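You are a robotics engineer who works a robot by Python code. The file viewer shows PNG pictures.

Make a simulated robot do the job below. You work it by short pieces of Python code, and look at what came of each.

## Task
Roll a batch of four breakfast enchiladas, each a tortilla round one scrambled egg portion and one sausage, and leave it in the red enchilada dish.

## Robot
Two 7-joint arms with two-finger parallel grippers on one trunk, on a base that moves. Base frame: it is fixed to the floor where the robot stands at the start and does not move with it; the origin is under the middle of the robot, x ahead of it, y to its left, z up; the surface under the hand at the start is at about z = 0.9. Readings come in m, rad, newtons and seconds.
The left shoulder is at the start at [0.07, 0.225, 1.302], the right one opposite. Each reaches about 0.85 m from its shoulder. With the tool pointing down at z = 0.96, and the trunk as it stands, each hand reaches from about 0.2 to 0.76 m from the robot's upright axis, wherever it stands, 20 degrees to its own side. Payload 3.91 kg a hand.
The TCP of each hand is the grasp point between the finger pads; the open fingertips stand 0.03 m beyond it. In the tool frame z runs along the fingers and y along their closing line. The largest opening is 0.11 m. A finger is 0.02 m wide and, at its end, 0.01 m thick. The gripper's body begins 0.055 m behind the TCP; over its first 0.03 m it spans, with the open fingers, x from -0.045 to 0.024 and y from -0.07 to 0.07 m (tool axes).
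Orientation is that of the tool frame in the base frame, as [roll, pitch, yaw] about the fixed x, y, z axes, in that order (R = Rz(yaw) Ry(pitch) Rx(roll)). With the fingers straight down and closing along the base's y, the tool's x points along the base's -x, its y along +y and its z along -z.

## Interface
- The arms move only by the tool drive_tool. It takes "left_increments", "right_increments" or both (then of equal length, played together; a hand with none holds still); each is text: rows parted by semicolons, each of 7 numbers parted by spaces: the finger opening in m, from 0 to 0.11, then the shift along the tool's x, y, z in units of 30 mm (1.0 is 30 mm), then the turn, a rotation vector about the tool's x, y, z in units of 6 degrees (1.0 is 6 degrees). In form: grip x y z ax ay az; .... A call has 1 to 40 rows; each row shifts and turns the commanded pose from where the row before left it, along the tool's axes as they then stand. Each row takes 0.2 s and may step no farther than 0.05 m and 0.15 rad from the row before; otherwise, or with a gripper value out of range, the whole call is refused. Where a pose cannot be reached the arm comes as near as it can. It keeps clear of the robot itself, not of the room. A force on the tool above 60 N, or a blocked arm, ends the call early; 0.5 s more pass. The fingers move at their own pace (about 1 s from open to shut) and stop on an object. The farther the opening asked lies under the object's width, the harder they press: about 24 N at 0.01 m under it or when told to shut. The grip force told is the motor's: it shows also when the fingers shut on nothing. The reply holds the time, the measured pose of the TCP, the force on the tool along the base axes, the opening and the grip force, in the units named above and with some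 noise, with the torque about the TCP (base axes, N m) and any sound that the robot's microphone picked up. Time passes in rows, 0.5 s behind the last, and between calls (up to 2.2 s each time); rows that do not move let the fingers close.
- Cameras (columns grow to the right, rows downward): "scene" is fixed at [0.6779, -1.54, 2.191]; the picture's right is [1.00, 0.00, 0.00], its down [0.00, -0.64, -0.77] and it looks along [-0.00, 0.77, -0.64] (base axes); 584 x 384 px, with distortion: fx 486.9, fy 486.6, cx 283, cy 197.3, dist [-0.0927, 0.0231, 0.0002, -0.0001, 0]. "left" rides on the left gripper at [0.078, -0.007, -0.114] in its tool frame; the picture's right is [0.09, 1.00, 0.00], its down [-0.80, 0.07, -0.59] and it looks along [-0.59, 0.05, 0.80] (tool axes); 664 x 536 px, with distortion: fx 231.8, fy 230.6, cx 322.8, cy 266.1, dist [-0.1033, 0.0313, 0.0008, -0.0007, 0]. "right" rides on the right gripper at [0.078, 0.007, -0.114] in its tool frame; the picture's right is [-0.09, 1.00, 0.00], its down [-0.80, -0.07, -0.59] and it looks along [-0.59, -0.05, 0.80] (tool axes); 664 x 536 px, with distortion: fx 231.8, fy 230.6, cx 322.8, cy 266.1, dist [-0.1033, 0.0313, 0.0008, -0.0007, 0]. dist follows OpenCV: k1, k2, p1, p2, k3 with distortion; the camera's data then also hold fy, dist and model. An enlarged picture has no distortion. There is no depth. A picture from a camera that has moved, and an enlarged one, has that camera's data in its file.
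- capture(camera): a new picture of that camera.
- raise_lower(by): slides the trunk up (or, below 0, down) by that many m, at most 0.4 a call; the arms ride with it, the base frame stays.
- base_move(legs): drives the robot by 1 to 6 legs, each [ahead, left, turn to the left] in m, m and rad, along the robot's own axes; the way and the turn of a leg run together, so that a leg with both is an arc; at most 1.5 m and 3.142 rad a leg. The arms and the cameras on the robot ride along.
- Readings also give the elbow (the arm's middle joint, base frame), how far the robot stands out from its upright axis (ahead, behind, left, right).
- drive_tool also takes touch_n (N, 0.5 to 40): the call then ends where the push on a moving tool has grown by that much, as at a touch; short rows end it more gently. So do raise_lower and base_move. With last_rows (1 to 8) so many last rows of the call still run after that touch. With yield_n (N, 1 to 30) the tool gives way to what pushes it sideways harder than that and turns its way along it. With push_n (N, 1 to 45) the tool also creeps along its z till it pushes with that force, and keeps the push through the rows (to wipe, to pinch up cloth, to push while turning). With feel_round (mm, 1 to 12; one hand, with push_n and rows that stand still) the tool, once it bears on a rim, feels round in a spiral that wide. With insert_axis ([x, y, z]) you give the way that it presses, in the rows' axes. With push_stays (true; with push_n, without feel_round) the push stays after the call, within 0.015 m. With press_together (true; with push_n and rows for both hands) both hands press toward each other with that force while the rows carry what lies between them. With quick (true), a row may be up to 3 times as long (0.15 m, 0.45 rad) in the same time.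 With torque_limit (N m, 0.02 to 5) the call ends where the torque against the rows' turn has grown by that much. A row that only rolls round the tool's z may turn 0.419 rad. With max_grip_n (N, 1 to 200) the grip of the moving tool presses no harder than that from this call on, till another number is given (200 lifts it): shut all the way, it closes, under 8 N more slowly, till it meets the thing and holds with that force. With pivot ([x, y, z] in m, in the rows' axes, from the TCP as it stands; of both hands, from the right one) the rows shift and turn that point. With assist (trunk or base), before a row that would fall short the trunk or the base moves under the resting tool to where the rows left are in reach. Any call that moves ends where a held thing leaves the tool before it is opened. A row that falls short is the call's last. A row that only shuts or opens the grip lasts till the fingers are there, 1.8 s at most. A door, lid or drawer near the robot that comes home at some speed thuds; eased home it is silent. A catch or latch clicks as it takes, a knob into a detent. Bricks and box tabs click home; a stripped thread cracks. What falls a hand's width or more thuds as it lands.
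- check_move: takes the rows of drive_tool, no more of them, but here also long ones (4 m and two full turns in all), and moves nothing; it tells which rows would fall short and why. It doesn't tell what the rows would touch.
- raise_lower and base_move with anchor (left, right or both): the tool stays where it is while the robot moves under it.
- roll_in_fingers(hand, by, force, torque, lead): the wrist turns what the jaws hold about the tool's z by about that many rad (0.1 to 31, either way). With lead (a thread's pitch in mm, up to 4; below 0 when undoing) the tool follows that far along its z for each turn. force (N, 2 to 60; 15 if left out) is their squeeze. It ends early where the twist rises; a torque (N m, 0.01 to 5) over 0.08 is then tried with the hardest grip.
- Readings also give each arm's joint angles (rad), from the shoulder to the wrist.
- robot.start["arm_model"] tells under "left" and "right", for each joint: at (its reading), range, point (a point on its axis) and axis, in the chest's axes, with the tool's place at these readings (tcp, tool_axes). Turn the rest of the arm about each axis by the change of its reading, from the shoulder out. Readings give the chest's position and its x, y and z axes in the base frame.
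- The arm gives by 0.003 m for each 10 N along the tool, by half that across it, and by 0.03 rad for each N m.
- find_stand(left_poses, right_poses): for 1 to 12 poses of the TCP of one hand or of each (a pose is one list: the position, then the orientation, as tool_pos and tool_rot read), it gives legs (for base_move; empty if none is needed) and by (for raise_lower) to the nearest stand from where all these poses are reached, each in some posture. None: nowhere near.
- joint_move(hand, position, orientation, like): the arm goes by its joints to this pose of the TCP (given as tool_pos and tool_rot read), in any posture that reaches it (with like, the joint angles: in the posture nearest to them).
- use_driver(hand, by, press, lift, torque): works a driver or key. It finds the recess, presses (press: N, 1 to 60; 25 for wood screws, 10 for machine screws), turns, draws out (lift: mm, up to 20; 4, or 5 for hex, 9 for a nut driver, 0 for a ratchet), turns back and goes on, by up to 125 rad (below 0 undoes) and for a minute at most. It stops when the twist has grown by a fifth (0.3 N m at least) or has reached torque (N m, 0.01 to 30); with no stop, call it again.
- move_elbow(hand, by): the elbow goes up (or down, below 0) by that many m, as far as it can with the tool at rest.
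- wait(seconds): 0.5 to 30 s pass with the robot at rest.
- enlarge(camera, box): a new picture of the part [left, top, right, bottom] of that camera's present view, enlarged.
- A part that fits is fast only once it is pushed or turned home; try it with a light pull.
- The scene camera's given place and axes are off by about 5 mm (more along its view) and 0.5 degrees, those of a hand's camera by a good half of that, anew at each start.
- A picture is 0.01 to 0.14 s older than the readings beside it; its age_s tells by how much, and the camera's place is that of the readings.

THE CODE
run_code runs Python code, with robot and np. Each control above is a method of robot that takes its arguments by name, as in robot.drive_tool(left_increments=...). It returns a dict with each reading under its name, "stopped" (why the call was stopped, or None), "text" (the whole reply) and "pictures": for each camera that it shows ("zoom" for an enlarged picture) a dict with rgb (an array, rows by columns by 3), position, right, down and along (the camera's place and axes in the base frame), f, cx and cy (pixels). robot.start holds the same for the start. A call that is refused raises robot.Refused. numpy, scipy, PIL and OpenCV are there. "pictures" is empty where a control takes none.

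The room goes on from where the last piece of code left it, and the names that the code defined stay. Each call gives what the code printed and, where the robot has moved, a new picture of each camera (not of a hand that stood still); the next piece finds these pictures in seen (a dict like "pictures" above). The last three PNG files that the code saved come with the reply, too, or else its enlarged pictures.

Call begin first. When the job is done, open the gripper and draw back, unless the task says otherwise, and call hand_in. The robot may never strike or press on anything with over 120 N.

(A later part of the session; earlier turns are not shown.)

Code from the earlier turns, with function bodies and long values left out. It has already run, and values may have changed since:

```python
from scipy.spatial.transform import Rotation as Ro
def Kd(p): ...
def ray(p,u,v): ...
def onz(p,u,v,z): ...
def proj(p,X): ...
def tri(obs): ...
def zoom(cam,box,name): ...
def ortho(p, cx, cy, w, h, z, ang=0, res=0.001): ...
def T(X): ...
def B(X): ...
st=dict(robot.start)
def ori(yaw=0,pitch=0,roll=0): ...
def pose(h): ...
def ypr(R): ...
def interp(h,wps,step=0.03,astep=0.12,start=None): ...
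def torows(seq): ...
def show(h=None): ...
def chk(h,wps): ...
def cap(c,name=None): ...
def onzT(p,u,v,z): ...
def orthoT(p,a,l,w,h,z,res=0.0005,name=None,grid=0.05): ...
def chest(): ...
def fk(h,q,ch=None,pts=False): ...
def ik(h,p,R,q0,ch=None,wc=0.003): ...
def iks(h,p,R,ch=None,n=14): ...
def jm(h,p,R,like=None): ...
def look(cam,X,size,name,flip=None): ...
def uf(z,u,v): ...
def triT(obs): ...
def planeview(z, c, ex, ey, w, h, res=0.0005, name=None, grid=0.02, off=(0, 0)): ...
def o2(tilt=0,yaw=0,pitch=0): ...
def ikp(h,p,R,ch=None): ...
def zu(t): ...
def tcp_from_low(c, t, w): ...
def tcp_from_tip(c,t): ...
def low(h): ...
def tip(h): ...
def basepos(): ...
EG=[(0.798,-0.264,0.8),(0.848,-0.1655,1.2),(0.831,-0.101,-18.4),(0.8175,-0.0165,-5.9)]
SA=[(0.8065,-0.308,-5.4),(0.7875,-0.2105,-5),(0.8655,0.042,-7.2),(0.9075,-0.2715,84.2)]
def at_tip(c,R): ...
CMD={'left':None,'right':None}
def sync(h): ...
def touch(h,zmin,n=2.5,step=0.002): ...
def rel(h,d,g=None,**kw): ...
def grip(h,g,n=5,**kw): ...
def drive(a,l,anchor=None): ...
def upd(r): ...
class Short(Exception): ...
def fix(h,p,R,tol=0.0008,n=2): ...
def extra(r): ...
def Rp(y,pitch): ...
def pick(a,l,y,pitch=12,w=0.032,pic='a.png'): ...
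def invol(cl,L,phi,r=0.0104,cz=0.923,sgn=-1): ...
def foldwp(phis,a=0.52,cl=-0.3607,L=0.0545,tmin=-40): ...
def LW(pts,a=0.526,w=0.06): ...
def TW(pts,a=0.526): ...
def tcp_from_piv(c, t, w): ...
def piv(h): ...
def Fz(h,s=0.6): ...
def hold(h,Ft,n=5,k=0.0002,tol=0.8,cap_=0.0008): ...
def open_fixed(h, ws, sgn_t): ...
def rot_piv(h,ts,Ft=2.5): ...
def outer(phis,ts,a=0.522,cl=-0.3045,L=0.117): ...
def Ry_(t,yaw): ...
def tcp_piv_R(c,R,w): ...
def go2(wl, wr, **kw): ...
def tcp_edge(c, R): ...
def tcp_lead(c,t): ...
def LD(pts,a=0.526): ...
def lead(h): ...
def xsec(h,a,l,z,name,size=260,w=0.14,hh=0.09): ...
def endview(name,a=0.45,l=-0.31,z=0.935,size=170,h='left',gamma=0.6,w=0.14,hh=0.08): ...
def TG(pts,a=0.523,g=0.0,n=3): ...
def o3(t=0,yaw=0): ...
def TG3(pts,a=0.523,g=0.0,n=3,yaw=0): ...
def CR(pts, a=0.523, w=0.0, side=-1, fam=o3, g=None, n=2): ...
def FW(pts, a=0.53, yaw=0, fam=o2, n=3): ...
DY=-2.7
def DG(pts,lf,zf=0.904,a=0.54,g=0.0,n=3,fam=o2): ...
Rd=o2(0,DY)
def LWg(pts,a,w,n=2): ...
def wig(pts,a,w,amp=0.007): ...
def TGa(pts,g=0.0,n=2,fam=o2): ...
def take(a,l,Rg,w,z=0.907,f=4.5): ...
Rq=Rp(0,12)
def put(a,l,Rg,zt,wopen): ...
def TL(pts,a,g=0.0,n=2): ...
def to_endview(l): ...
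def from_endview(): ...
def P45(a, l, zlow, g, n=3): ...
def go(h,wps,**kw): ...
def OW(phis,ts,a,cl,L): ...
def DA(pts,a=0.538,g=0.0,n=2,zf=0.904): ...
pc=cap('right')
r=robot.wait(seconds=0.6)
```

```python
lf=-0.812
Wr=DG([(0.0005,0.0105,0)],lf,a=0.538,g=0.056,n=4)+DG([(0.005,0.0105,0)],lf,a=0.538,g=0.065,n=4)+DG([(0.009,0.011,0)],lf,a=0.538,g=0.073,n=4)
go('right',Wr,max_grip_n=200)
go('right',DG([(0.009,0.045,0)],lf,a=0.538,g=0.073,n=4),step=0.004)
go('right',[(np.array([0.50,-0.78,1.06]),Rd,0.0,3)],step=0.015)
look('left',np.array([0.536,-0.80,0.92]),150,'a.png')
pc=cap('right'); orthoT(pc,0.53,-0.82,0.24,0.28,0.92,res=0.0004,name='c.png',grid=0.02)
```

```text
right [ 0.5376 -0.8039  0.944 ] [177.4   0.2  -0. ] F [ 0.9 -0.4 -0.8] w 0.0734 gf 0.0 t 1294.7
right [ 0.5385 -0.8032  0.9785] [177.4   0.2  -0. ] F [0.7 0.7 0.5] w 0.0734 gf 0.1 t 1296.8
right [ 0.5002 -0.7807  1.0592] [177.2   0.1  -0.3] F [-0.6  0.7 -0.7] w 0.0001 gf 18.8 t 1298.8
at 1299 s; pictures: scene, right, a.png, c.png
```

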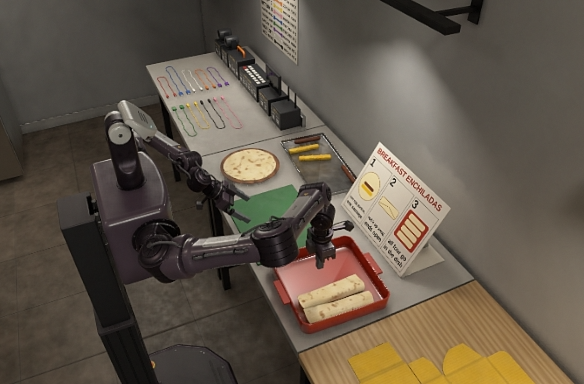

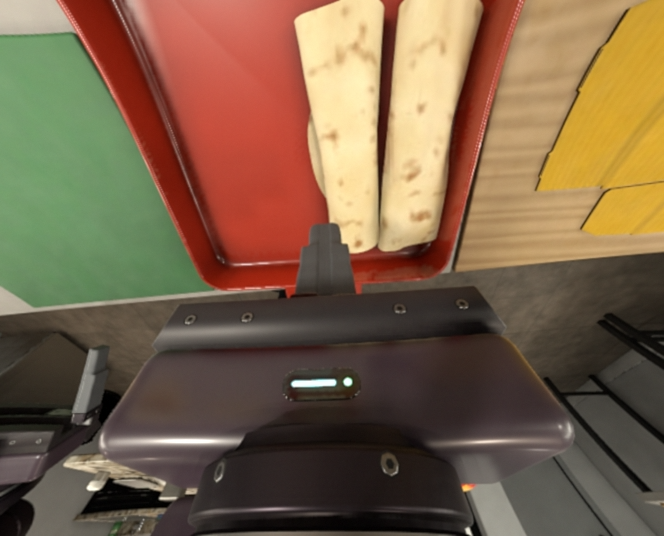

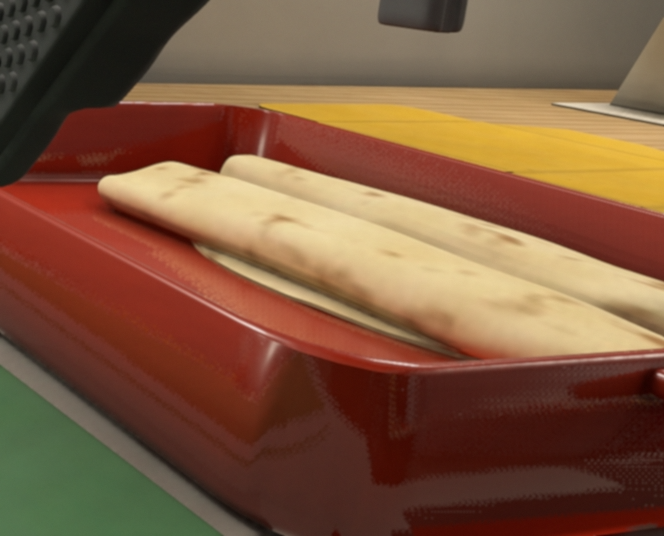

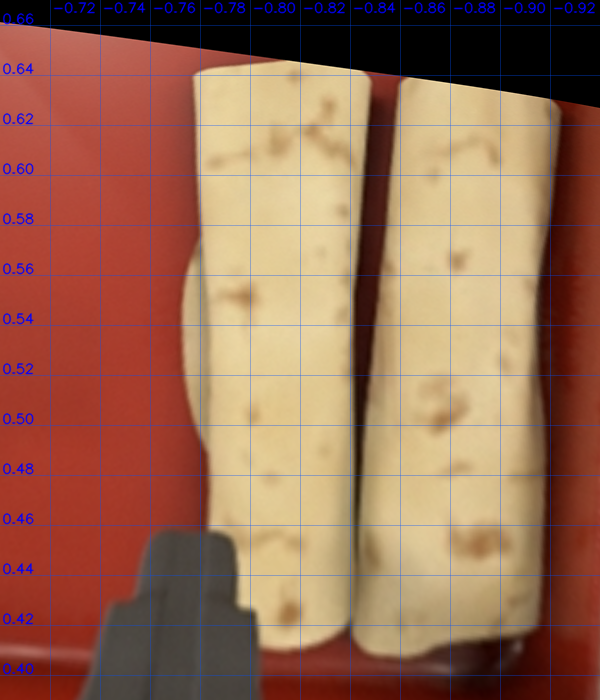

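```python
go('right',[(np.array([0.575,-0.76,1.0]),Rd,0.0,2),(np.array([0.575,-0.76,0.942]),Rd,0.0,3)],step=0.015)
go('right',[(np.array([0.575,-0.782,0.942]),Rd,0.0,3)],step=0.003,touch_n=3)
go('right',[(np.array([0.575,-0.768,0.944]),Rd,0.0,2),(np.array([0.50,-0.76,1.06]),Rd,0.0,3)],step=0.015)
pc=cap('right'); orthoT(pc,0.53,-0.82,0.24,0.28,0.92,res=0.0005,name='c.png',grid=0.02)
go('right',[(np.array([0.46,-0.74,1.07]),o2(0),0.035,3)])
go('left',[(np.array([0.42,-0.36,1.06]),ori(-20,35),0.06,2),(np.array([0.43,-0.33,1.07]),ori(0,10),0.06,2),(np.array([0.43,-0.33,1.07]),ori(-90),0.06,2),(np.array([0.43,-0.33,1.07]),ori(-179.9),0.0,2)],astep=0.14)
drive(0.036,-0.30)
go('left',[(np.array([0.555,-0.08,1.05]),o2(0),0.0,3)])
pc=cap('left'); orthoT(pc,0.55,-0.10,0.24,0.26,0.912,res=0.0005,name='a.png',grid=0.02)
```

```text
right [ 0.575  -0.7603  0.9416] [177.2   0.2  -0.1] F [ 0.7 -0.9  0.7] w 0.0001 gf 19.4 t 1301.4
right [ 0.5745 -0.7811  0.941 ] [177.2   0.1  -0.3] F [ 0.1 -0.4 -0.3] w 0.0001 gf 18.4 t 1303.4
right [ 0.4997 -0.7597  1.0589] [177.2   0.1  -0.1] F [-0.4 -1.  -0.8] w 0.0001 gf 19.2 t 1306.5
right [ 0.4605 -0.7424  1.0685] [-179.9   -0.1   -0.1] F [ 0.4  0.  -0.2] w 0.0349 gf 0.1 t 1307.6
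left [ 0.4311 -0.3312  1.0702] [180.   -0.    0.1] F [-0.7  0.8  0.1] w 0.0001 gf 18.8 t 1314.8
None [] (array([ 0.0316, -0.2957]), 0.0050000000000000044)
left [ 0.4976 -0.045   1.0701] [-179.4   -0.1   -0. ] F [ 0.4 -0.4 -1.3] w 0.0001 gf 19.0 t 1317.4
right [ 0.5291 -0.4535  1.0673] [-179.5    0.1   -0.1] F [0.5 0.2 0.3] w 0.0349 gf 0.1 t 1317.4
left [ 0.5554 -0.0807  1.0495] [-179.9   -0.     0. ] F [ 0.7 -0.1  0.5] w 0.0001 gf 18.9 t 1319.5
at 1320 s; pictures: scene, right, left, c.png, a.png
```

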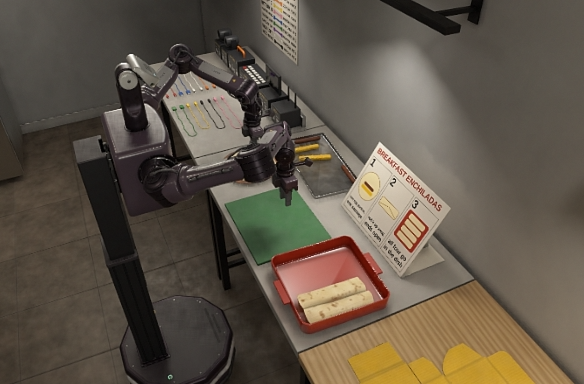

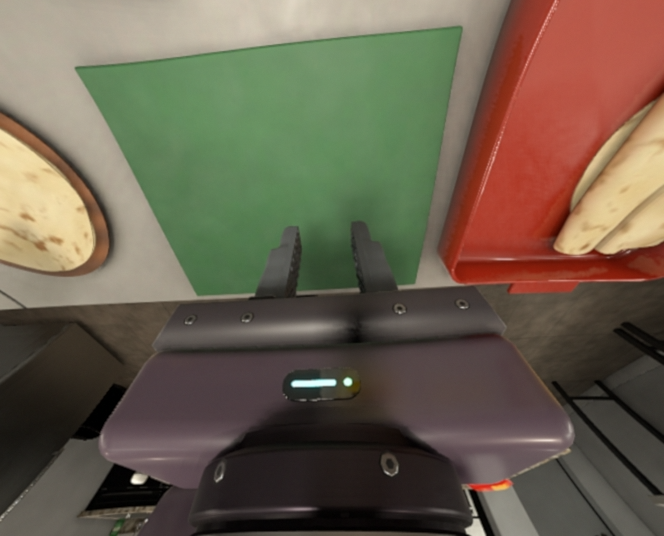

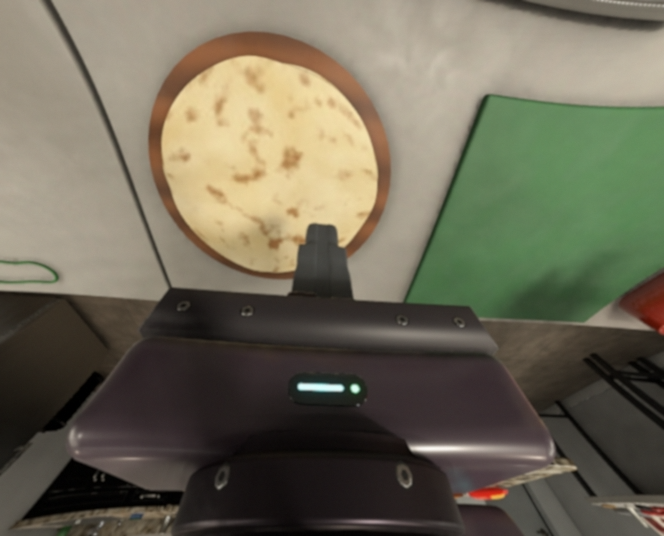

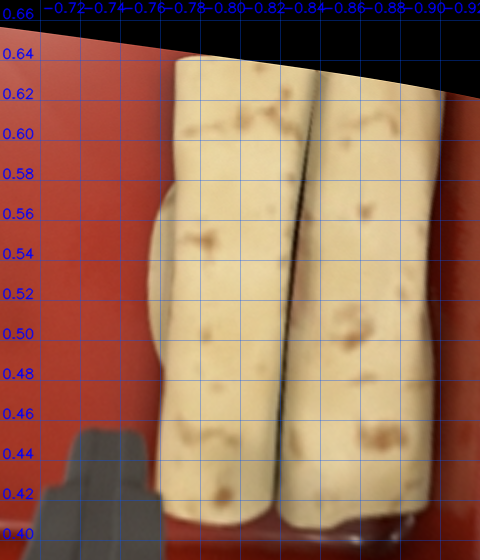

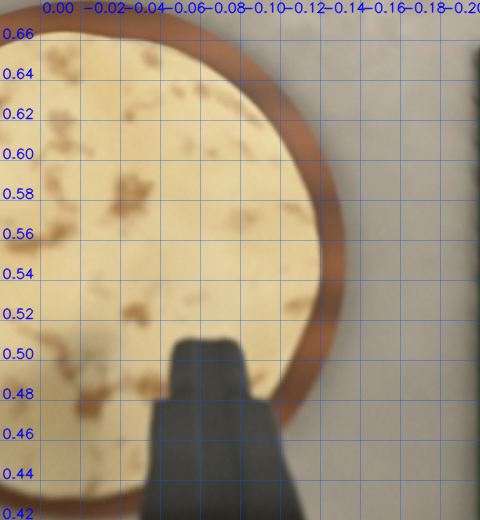

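```python
go('left',[(np.array([0.555,-0.08,0.950]),o2(0),0.0,3)],step=0.02)
fix('left',np.array([0.555,-0.08,0.950]),o2(0))
touch('left',0.936,n=2,step=0.001)
CMD['left']=None
pp,RR=pose('left')
go('left',[(pp+np.array([0,-0.026,0]),o2(0),0.0,3)],step=0.002,push_n=1.5)
pc=cap('left'); orthoT(pc,0.55,-0.06,0.28,0.22,0.912,res=0.0004,name='a.png',grid=0.02)
look('right',np.array([0.545,-0.16,0.912]),110,'b.png')
```

```text
left [ 0.5548 -0.0791  0.9502] [-179.9   -0.    -0.1] F [-0.5  0.7 -0.5] w 0.0001 gf 18.9 t 1321.1
touch: stopped in row 8 ( []
left [ 0.5551 -0.081   0.9435] [-179.9   -0.1   -0.1] F [0.2 0.4 1.4] w 0.0001 gf 18.8 t 1325.6
left [ 0.5542 -0.1063  0.9434] [-179.9   -0.    -0.1] F [-0.4  0.6  0.5] w 0.0001 gf 19.1 t 1329.0
at 1329 s; pictures: scene, left, a.png, b.png
```

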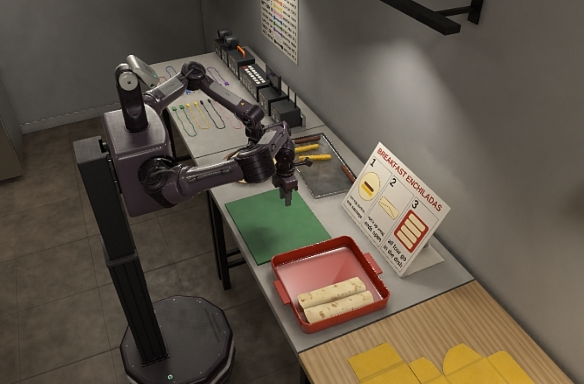

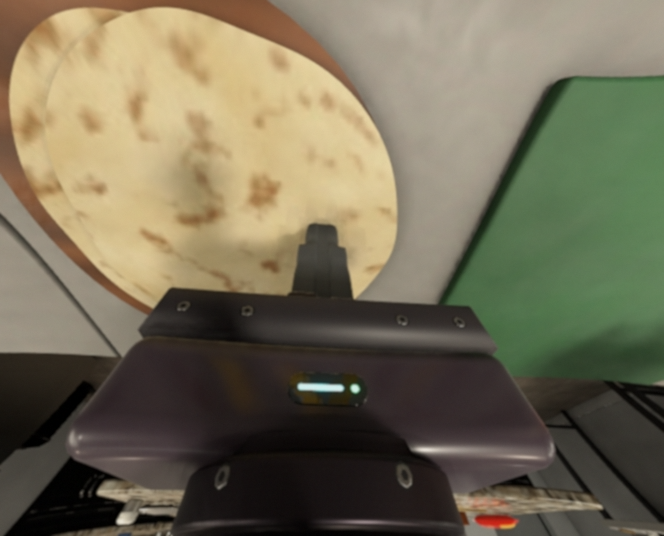

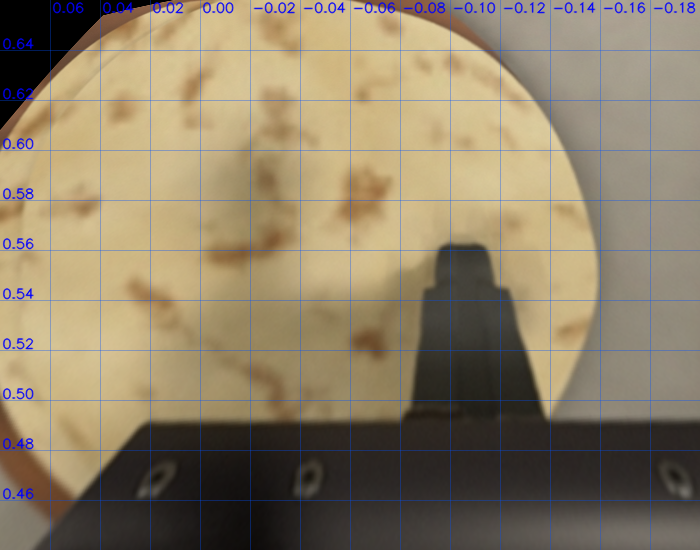

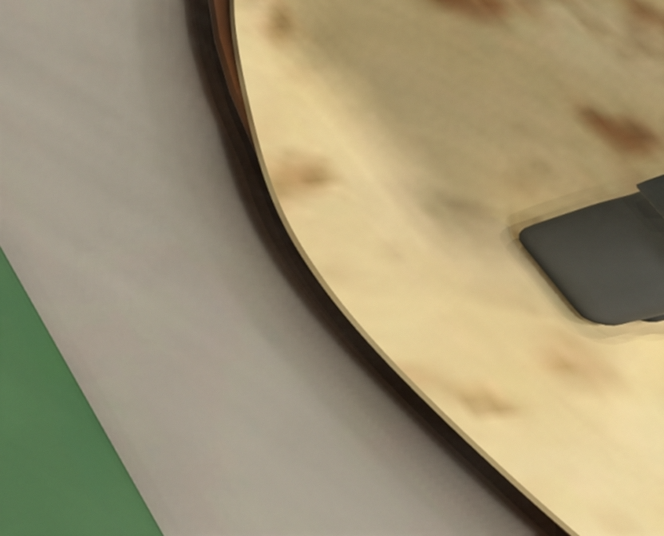

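```python
CMD['left']=None
pp,RR=pose('left')
go('left',[(pp+np.array([0,-0.005,0]),o2(0),0.0,3)],step=0.002,push_n=1.5)
pc=cap('left'); orthoT(pc,0.55,-0.14,0.10,0.12,0.911,res=0.0003,name='a.png',grid=0.02)
CMD['left']=None
go('left',[(np.array([0.556,-0.11,0.958]),o2(0),0.0,2),(np.array([0.555,-0.06,0.958]),o2(0),0.0,2),(np.array([0.555,-0.06,0.948]),o2(0),0.0,2)],step=0.015,quiet=True)
touch('left',0.936,n=2,step=0.001)
go('right',[(np.array([0.548,-0.30,1.03]),o2(30),0.035,2)]+LWg([(-0.19,0.95,40),(-0.175,0.914,40)],0.548,0.035),step=0.02)
w=LWg([(-0.175,0.914,40)],0.548,0.035)[0]; fix('right',w[0],w[1])
touch('right',w[0][2]-0.013,n=2,step=0.001)
print(low('right'))
look('right',np.array([0.548,-0.165,0.912]),110,'b.png')
```

```text
left [ 0.5553 -0.1105  0.9429] [-179.8   -0.    -0.1] F [0.5 1.8 1.9] w 0.0001 gf 18.9 t 1330.5
touch: stopped in row 8 ( []
left [ 0.5533 -0.0617  0.9438] [-179.9   -0.3   -0. ] F [-0.1 -0.2  0.6] w 0.0001 gf 19.1 t 1335.6
right [ 0.5473 -0.1805  0.9488] [-179.8   -0.1  -39.9] F [ 0.5 -0.6 -0.8] w 0.0349 gf 0.0 t 1340.1
touch: stopped in row 9 ( []
right [ 0.5491 -0.1808  0.9403] [179.7  -0.2 -40.1] F [ 0.  -0.9 -0.1] w 0.0349 gf 0.0 t 1345.2
[ 0.5493 -0.1748  0.9061]
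at 1345 s; pictures: scene, right, left, a.png, b.png
```

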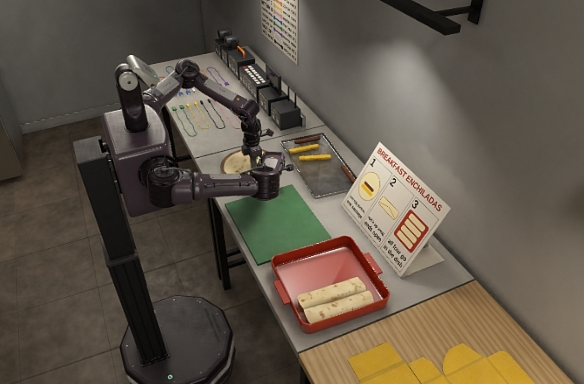

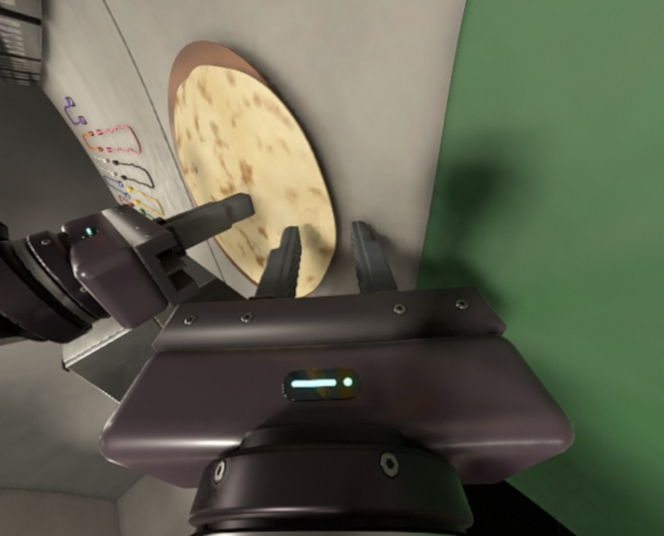

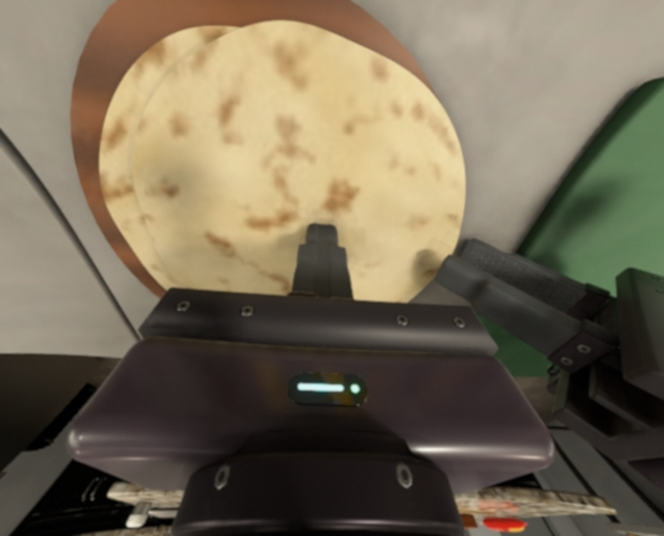

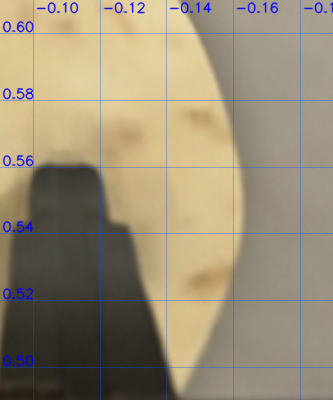

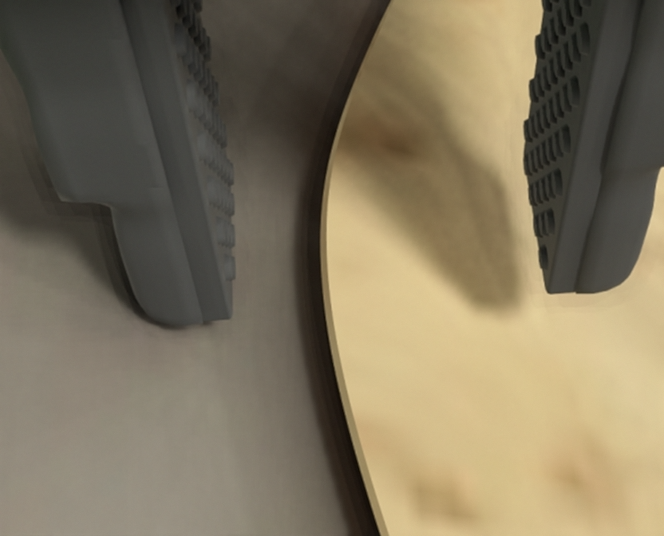

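```python
CMD['right']=None
e=-0.163; z0=0.9068; A3=0.548
go('right',LWg([(e-0.006,z0,40),(e+0.0035,z0,40),(e+0.006,z0+0.003,42),(e+0.008,0.915,48),(e+0.010,0.922,55)],A3,0.035),step=0.002,astep=0.05,touch_n=3)
print(low('right'))
look('right',np.array([A3,-0.155,0.918]),110,'a.png')
go('right',LWg([(e+0.014,0.930,58),(e+0.019,0.935,58)],A3,0.035),step=0.002,astep=0.05,touch_n=3)
look('right',np.array([A3,-0.145,0.93]),110,'b.png'); look('left',np.array([A3,-0.145,0.93]),90,'c.png')
```

```text
right [ 0.5454 -0.1672  0.9551] [179.9   0.2 -55. ] F [ 0.5 -0.2  0.7] w 0.0349 gf 0.0 t 1349.6
[ 0.5453 -0.1526  0.9236]
right [ 0.5477 -0.1607  0.9658] [-179.9    0.1  -58. ] F [0.5 0.3 0.1] w 0.0349 gf 0.1 t 1351.4
at 1351 s; pictures: scene, right, a.png, b.png, c.png
```

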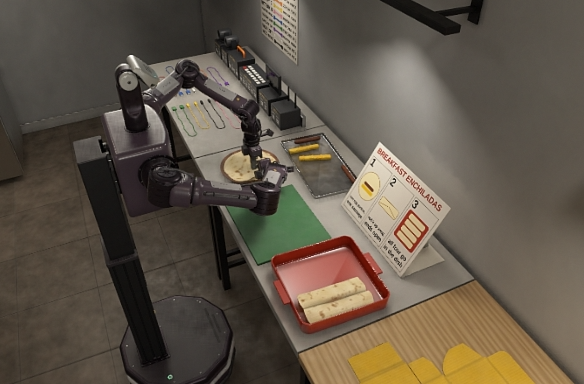

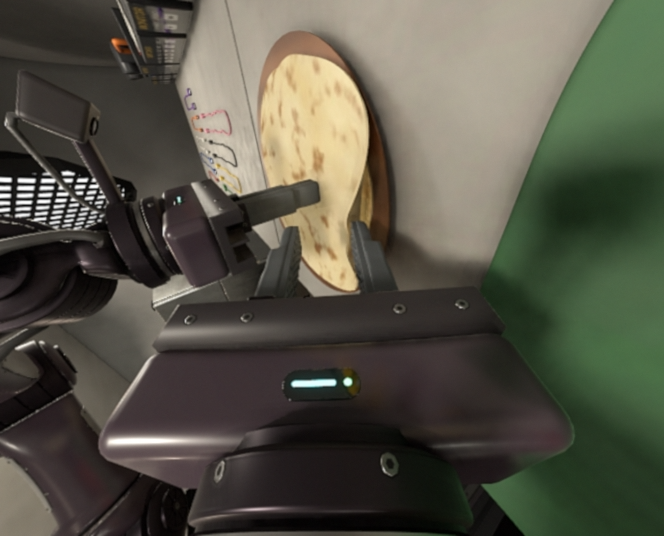

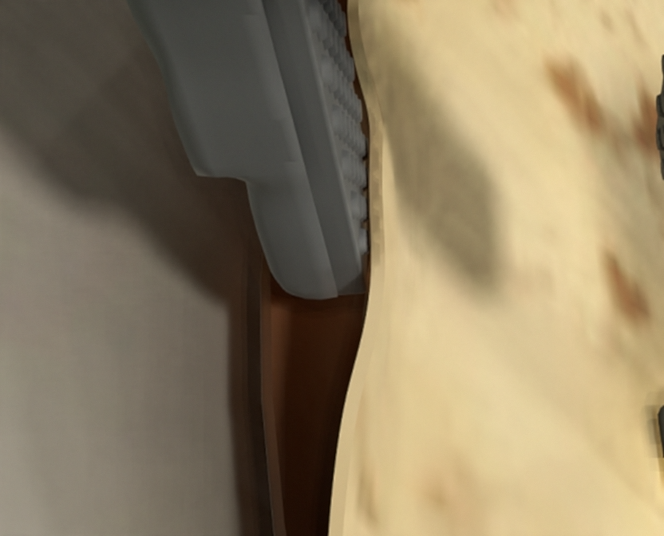

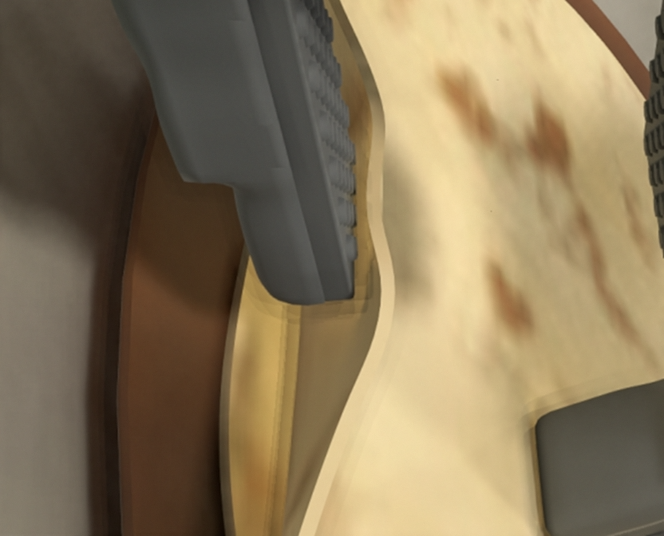

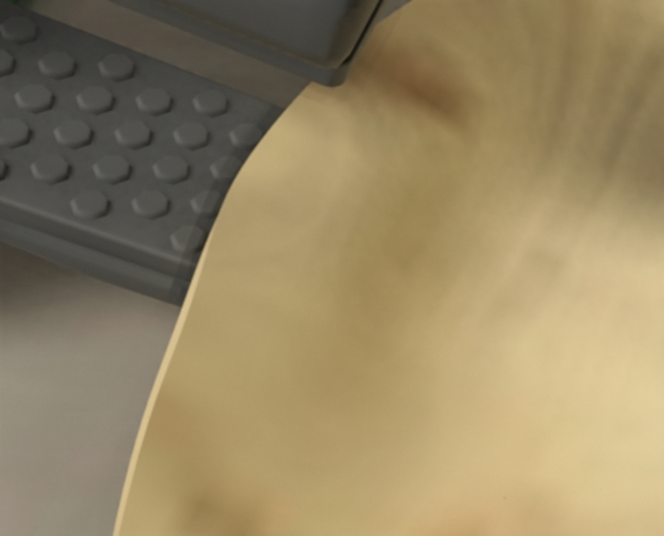

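```python
go('right',wig([(e+0.021,0.933,62),(e+0.024,0.931,65),(e+0.027,0.929,65),(e+0.030,0.927,65),(e+0.032,0.926,65),(e+0.032,0.926,65)],A3,0.035,amp=0.007),step=0.004)
look('right',np.array([A3,-0.14,0.928]),110,'a.png'); look('left',np.array([A3,-0.14,0.93]),90,'b.png')
ws=[]
for w_ in [0.028,0.021,0.014,0.008]: ws+=LWg([(e+0.032,0.926,65)],A3,w_,n=3)
go('right',ws,step=0.004)
look('right',np.array([A3,-0.14,0.928]),110,'c.png')
```

```text
right [ 0.5474 -0.15    0.9553] [-179.9    0.3  -64.7] F [-0.1  0.7  0.1] w 0.0349 gf 0.1 t 1355.9
right [ 0.5464 -0.1553  0.9425] [-179.9    0.5  -65. ] F [-0.2 -0.9  0.2] w 0.0081 gf 0.0 t 1358.7
at 1359 s; pictures: scene, right, a.png, b.png, c.png
```

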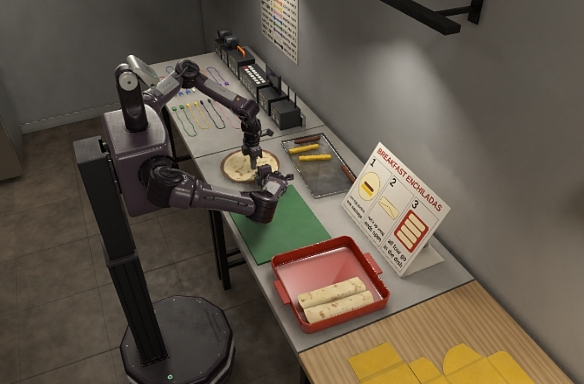

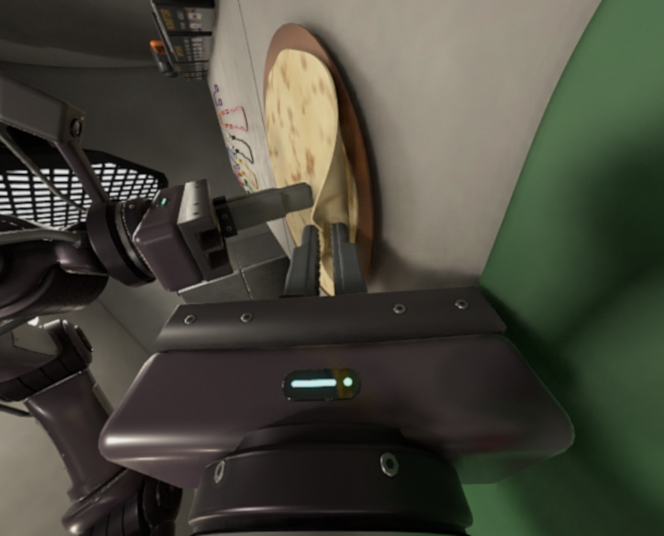

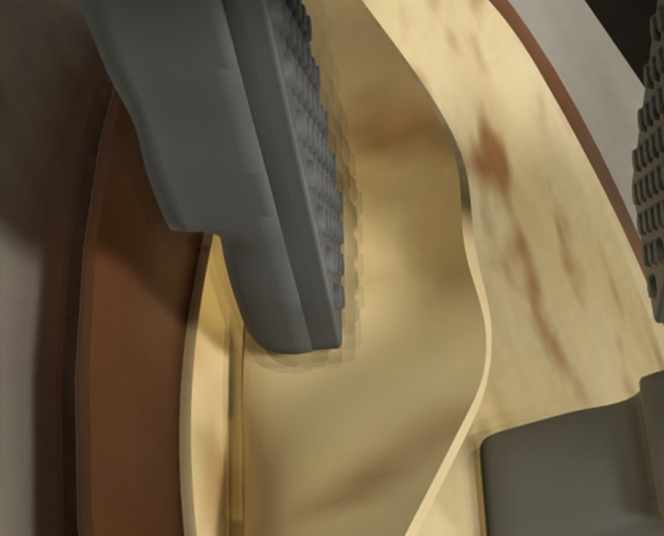

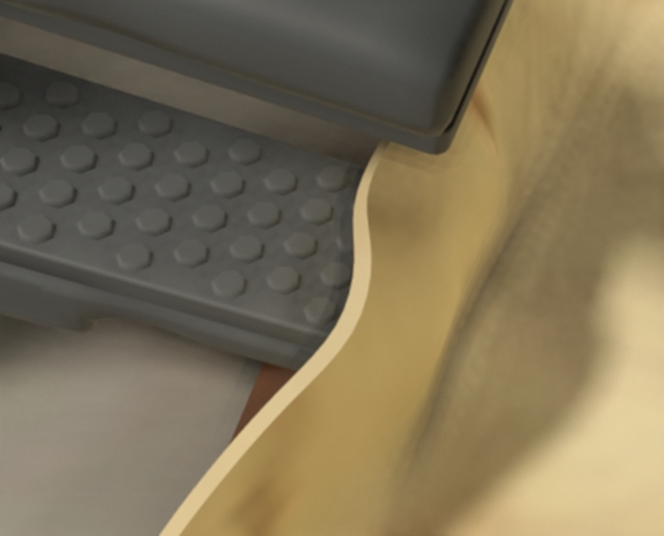

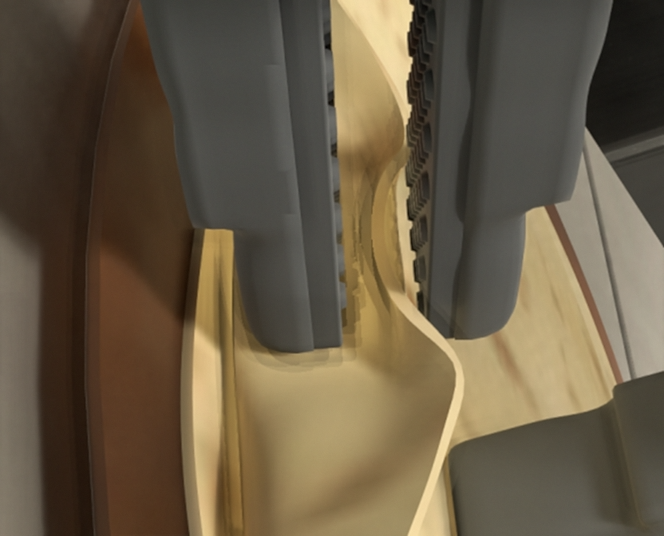

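```python
go('right',wig([(e+0.033,0.927,62),(e+0.0345,0.927,60),(e+0.035,0.9265,60)],A3,0.008,amp=0.005),step=0.004)
look('right',np.array([A3,-0.14,0.928]),110,'a.png')
w=LWg([(e+0.035,0.9265,60)],A3,0.002)[0]
go('right',[(w[0],w[1],0.004,3)])
grip('right',0.0,n=7,max_grip_n=10)
go('left',[(np.array([0.555,-0.06,0.97]),o2(0),0.0,2),(np.array([0.55,-0.06,1.06]),o2(0),0.0,2)],quiet=True)
go('right',TGa([(0.548,-0.145,0.945,60),(0.54,-0.20,0.965,60)]),step=0.006)
look('right',np.array([0.54,-0.20,0.965]),130,'b.png')
go('right',TGa([(0.53,-0.29,0.96,60),(0.52,-0.36,0.945,56),(0.52,-0.403,0.928,52)]),step=0.008)
go('left',[(np.array([0.50,-0.23,1.07]),o2(0),0.04,2)])
pc=cap('left'); orthoT(pc,0.53,-0.31,0.30,0.28,0.913,res=0.0004,name='c.png',grid=0.02)
```

```text
right [ 0.5475 -0.1539  0.9458] [-180.     0.3  -60.3] F [-0.1  0.  -0.2] w 0.0081 gf 0.1 t 1360.6
right [ 0.5463 -0.1531  0.943 ] [-179.9    0.3  -60.1] F [ 0.5  0.2 -0.1] w 0.0043 gf 0.4 t 1361.9
right [ 0.5463 -0.1534  0.9434] [180.    0.5 -60.1] F [-0.3 -0.4 -0.5] w 0.002 gf 9.9 t 1363.9
right [ 0.5386 -0.2267  0.9804] [180.    0.5 -60.1] F [ 0.1 -0.6 -0.4] w 0.002 gf 10.1 t 1369.8
right [ 0.5197 -0.4291  0.9478] [180.    0.2 -52.2] F [ 0.5 -0.2 -0.2] w 0.002 gf 9.9 t 1376.0
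left [ 0.5003 -0.2293  1.0705] [-179.9   -0.1   -0.1] F [-0.1  0.8 -0.6] w 0.0402 gf 0.1 t 1378.4
at 1378 s; pictures: scene, right, left, a.png, b.png, c.png
```

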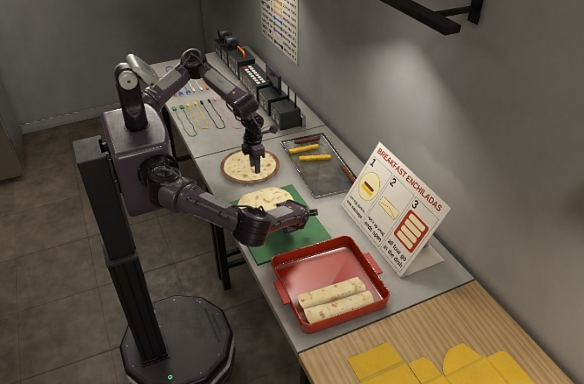

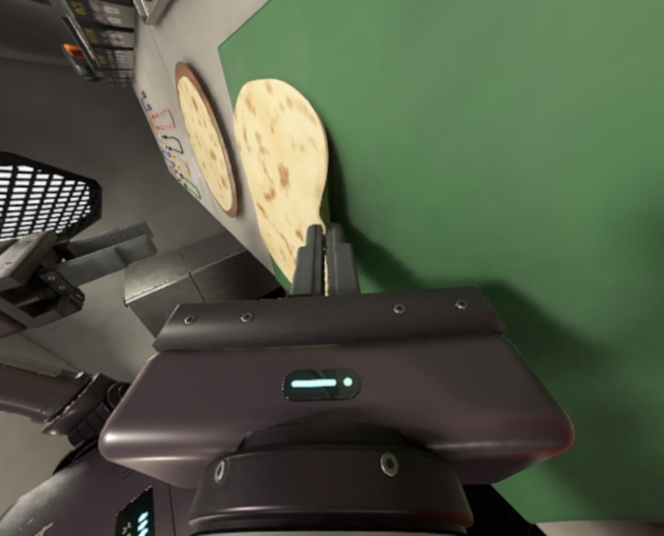

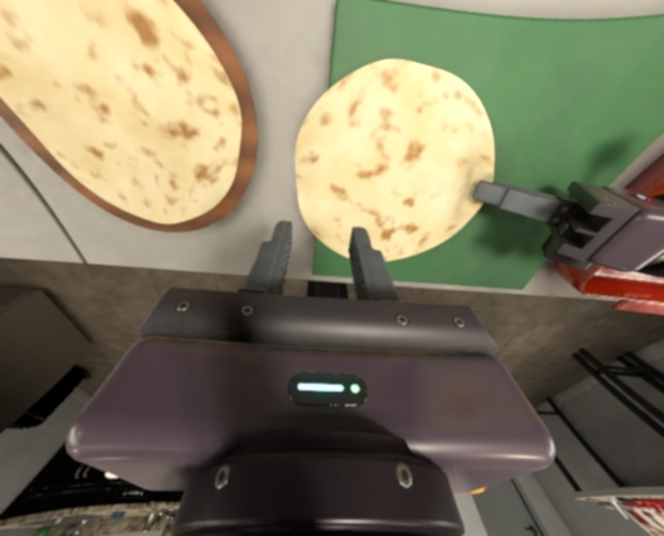

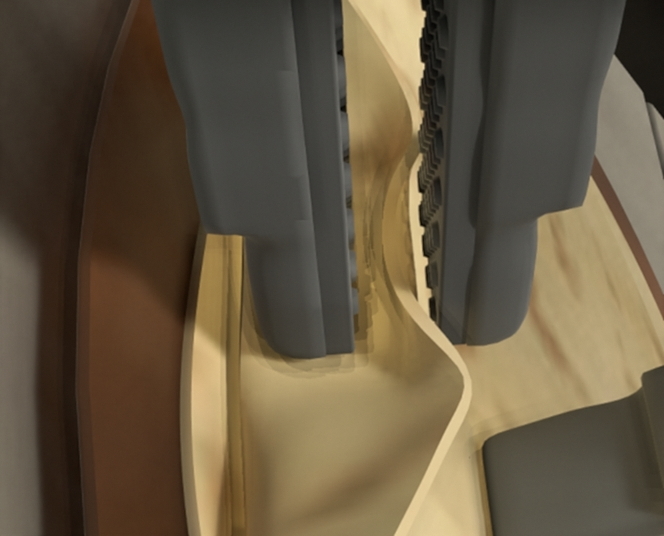

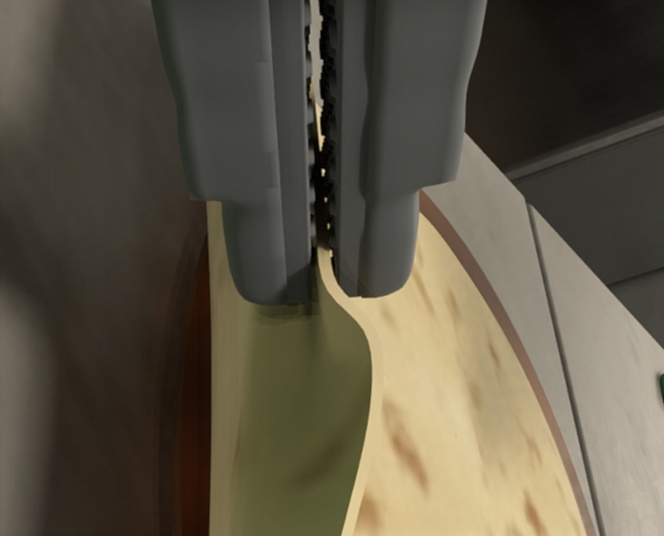

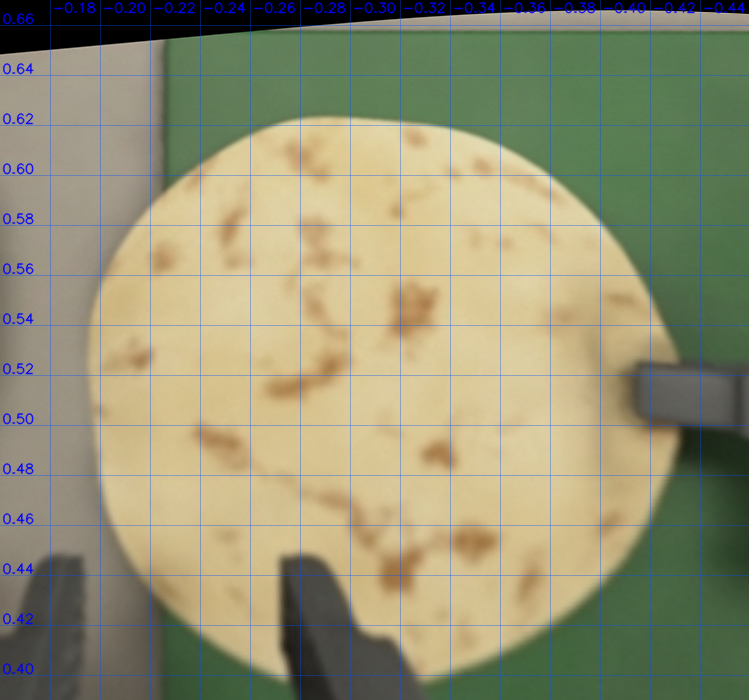

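```python
go('right',TGa([(0.523,-0.414,0.928,52)]),step=0.003)
drive(0.18,-0.27,anchor='right')
RP=pick(*EG[2],pitch=12,w=0.038)
```

```text
right [ 0.5236 -0.4401  0.948 ] [-179.9    0.2  -52.3] F [ 0.3 -0.7 -0.6] w 0.002 gf 9.8 t 1379.4
None [] (array([ 0.1801, -0.2697]), 0.0)
left [ 0.648  -0.2049  1.0706] [-179.9   -0.1   -0.1] F [-0.4 -0.1 -0.4] w 0.0402 gf 0.0 t 1383.1
right [ 0.5216 -0.4392  0.949 ] [179.9   0.1 -52.1] F [ 0.2 -0.4 -0.2] w 0.002 gf 9.5 t 1383.1
left [ 0.825  -0.0988  0.9605] [161.4 -11.9  -0.1] F [-0.3  0.9  0.4] w 0.038 gf 0.1 t 1387.8
[1.719, 0.363, -2.211, 1.148, -0.885, 0.251, -1.012]
at 1388 s; pictures: scene, right, left, a.png
```

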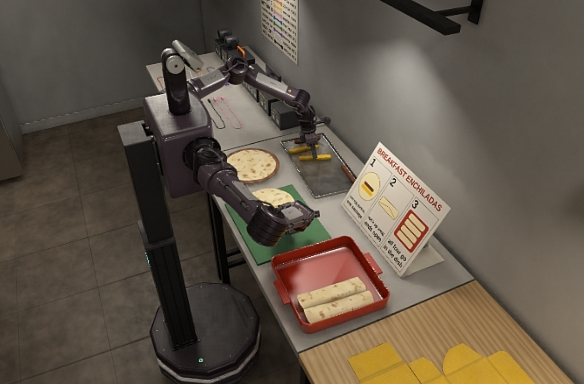

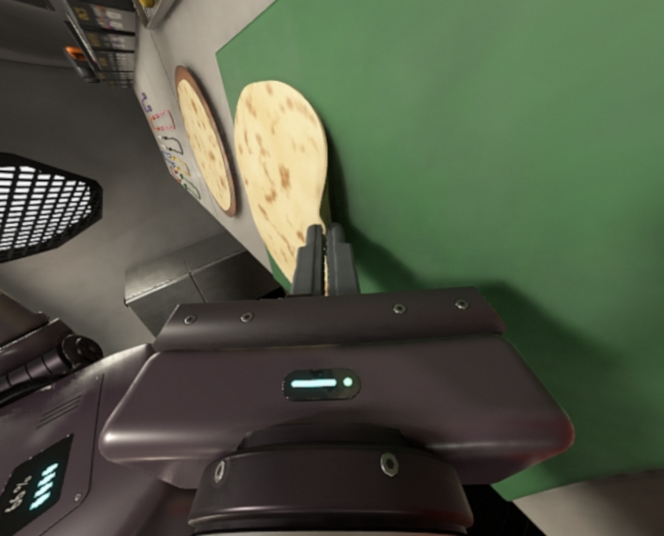

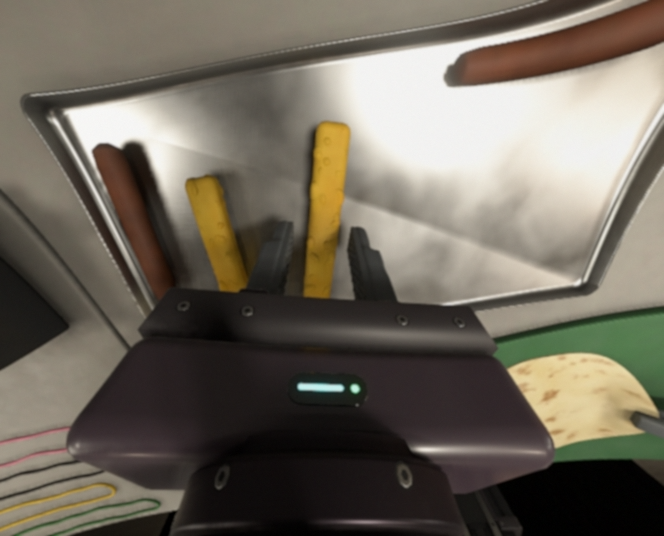

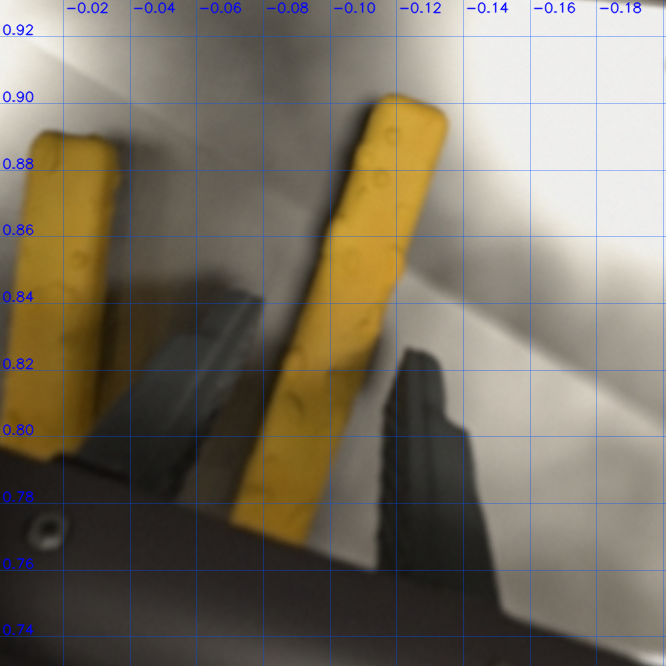

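```python
zt=take(0.831,-0.1015,RP,0.038)
A=0.512
go('left',[(at_tip(np.array([0.70,-0.22,0.975]),Rq),Rq,0.0,2),(at_tip(np.array([A,-0.290,0.96]),Rq),Rq,0.0,2),(at_tip(np.array([A,-0.290,0.93]),Rq),Rq,0.0,2)],step=0.02)
fix('left',at_tip(np.array([A,-0.290,0.93]),Rq),Rq)
put(A,-0.290,Rq,zt,0.036)
go('left',[(np.array([0.49,-0.25,1.06]),o2(0),0.036,2)],quiet=True)
pc=cap('left'); orthoT(pc,0.52,-0.29,0.22,0.26,0.916,res=0.0005,name='b.png',grid=0.02)
RP=pick(*SA[2],pitch=12,w=0.030)
```

```text
left [ 0.8248 -0.0991  0.9365] [161.9 -12.2  -0. ] F [-0.9  0.6  0.3] w 0.038 gf 0.2 t 1389.7
left [ 0.8255 -0.0983  0.9373] [161.9 -12.   -0. ] F [2.4 1.  3.1] w 0.0266 gf 4.6 t 1393.5
tip [ 0.8314 -0.1002  0.908 ]
left [ 0.8147 -0.099   0.9978] [161.3 -12.4  -0. ] F [-0.4  0.5 -1. ] w 0.0266 gf 4.9 t 1395.9
left [ 0.5048 -0.29    0.9595] [179.7 -12.    0.1] F [-0.1 -0.3 -0.4] w 0.0266 gf 4.6 t 1400.7
left [ 0.5049 -0.2892  0.9492] [-179.8  -12.     0.1] F [-0.2  0.4 -0.8] w 0.0266 gf 4.0 t 1404.6
left [ 0.5066 -0.2898  0.9497] [179.6 -12.   -0.4] F [0.1 0.3 0. ] w 0.0359 gf 0.1 t 1406.9
left [ 0.5071 -0.2897  1.0098] [179.6 -12.1  -0.4] F [-0.4 -0.8 -0.3] w 0.0359 gf 0.0 t 1408.3
left [0.8597 0.0444 0.9587] [172.6 -11.9   0.2] F [ 0.1  0.2 -0.5] w 0.0296 gf 0.2 t 1415.9
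[1.637, 0.473, -2.197, 0.84, -0.927, 0.363, -1.18]
at 1416 s; pictures: scene, left, b.png, a.png
```

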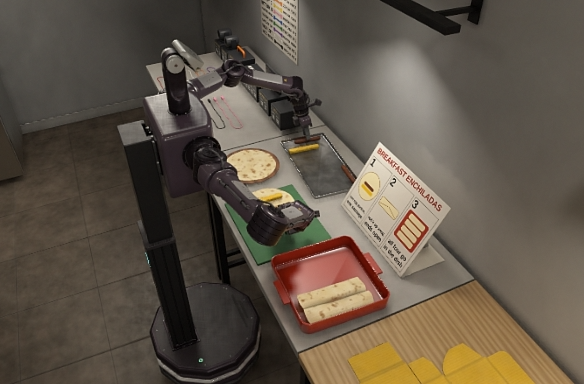

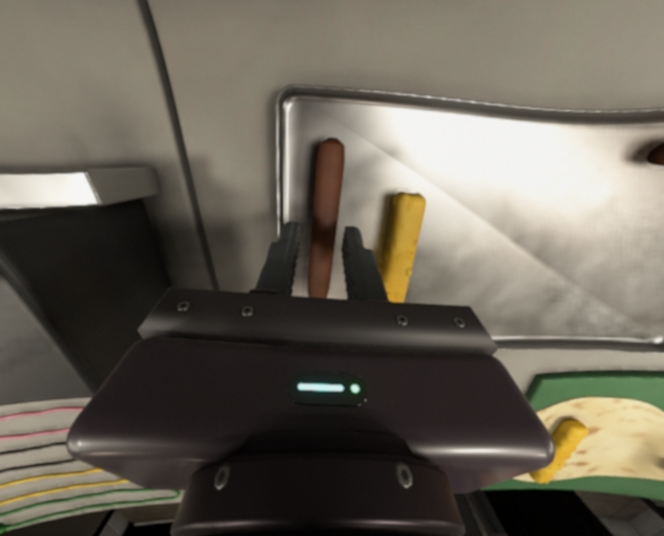

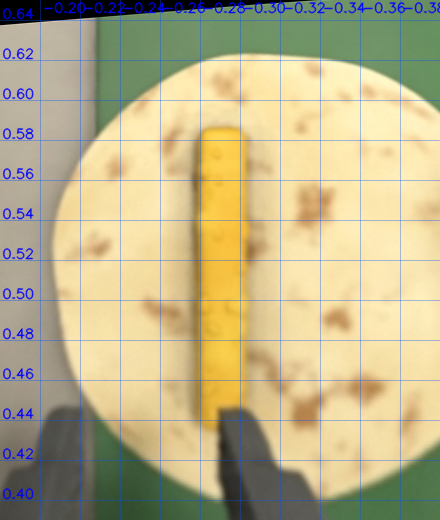

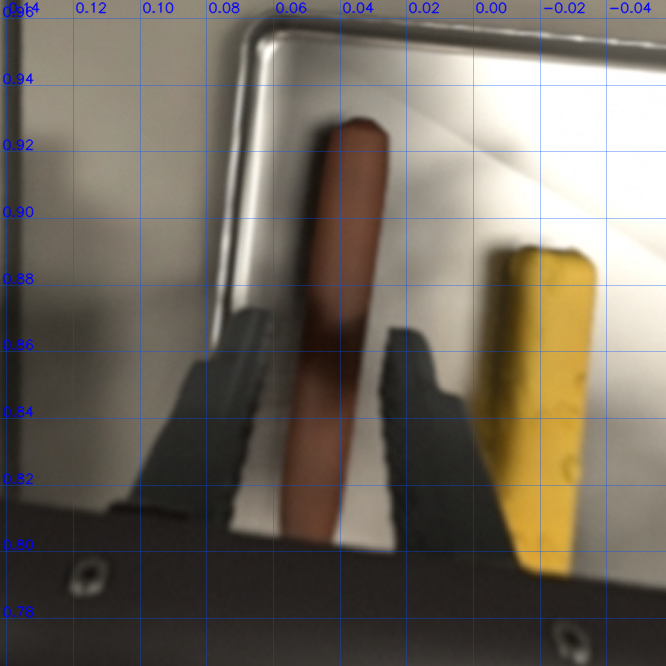

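```python
pt=at_tip(np.array([0.8655,0.0418,0.928]),RP)
go('left',[(pt,RP,0.026,3)]); fix('left',pt,RP)
zt=take(0.8655,0.0418,RP,0.026,z=0.9062)
go('left',[(at_tip(np.array([0.70,-0.15,0.98]),Rq),Rq,0.0,2),(at_tip(np.array([A,-0.329,0.968]),Rq),Rq,0.0,2),(at_tip(np.array([A,-0.329,0.94]),Rq),Rq,0.0,2)],step=0.02)
fix('left',at_tip(np.array([A,-0.329,0.94]),Rq),Rq)
put(A,-0.329,Rq,zt,0.025)
go('left',[(np.array([0.50,-0.20,1.03]),o2(0),0.06,3)])
drive(0.11,-0.41,anchor='both')
pc=cap('left'); orthoT(pc,0.52,-0.28,0.22,0.26,0.914,res=0.0004,name='a.png',grid=0.02)
```

```text
left [0.8589 0.0419 0.9581] [173.  -11.8   0.1] F [0.3 0.3 0.1] w 0.0258 gf 0.1 t 1417.6
left [0.8597 0.0422 0.9349] [172.4 -12.3  -0.2] F [0.3 0.4 1. ] w 0.0258 gf 0.0 t 1421.7
left [0.86   0.0419 0.9353] [172.4 -12.   -0.4] F [ 0.2 -0.6 -0.6] w 0.019 gf 5.1 t 1425.1
tip [0.8662 0.0413 0.906 ]
left [0.8489 0.0424 0.9949] [173.  -11.8   0.3] F [ 0.2 -1.1 -0.6] w 0.019 gf 4.4 t 1427.5
left [ 0.5079 -0.3302  0.9703] [180.  -12.    0.2] F [ 0.3  0.1 -0.6] w 0.019 gf 4.5 t 1434.2
left [ 0.5052 -0.3281  0.9466] [179.9 -12.2  -0.3] F [-0.3  0.   0.4] w 0.019 gf 4.8 t 1438.6
left [ 0.5048 -0.3284  0.9464] [-179.9  -11.9   -0.1] F [-0.2  0.3  0.3] w 0.0248 gf 0.0 t 1440.2
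left [ 0.5042 -0.3269  1.0051] [-179.9  -11.9    0. ] F [-0.6  0.2  0.3] w 0.0248 gf 0.0 t 1441.6
left [ 0.4987 -0.2022  1.0297] [-179.8    0.1   -0.3] F [-1.1 -0.9 -0.3] w 0.0601 gf 0.1 t 1443.1
None [] (array([ 0.1139, -0.413 ]), 0.0050000000000000044)
left [ 0.5011 -0.1997  1.0298] [-179.8    0.    -0.1] F [-0.4 -0.8  0.5] w 0.0601 gf 0.1 t 1446.9
right [ 0.5231 -0.4391  0.9484] [-179.9    0.2  -52.1] F [-0.2  0.4 -0.2] w 0.002 gf 9.8 t 1446.9
at 1447 s; pictures: scene, left, a.png
```

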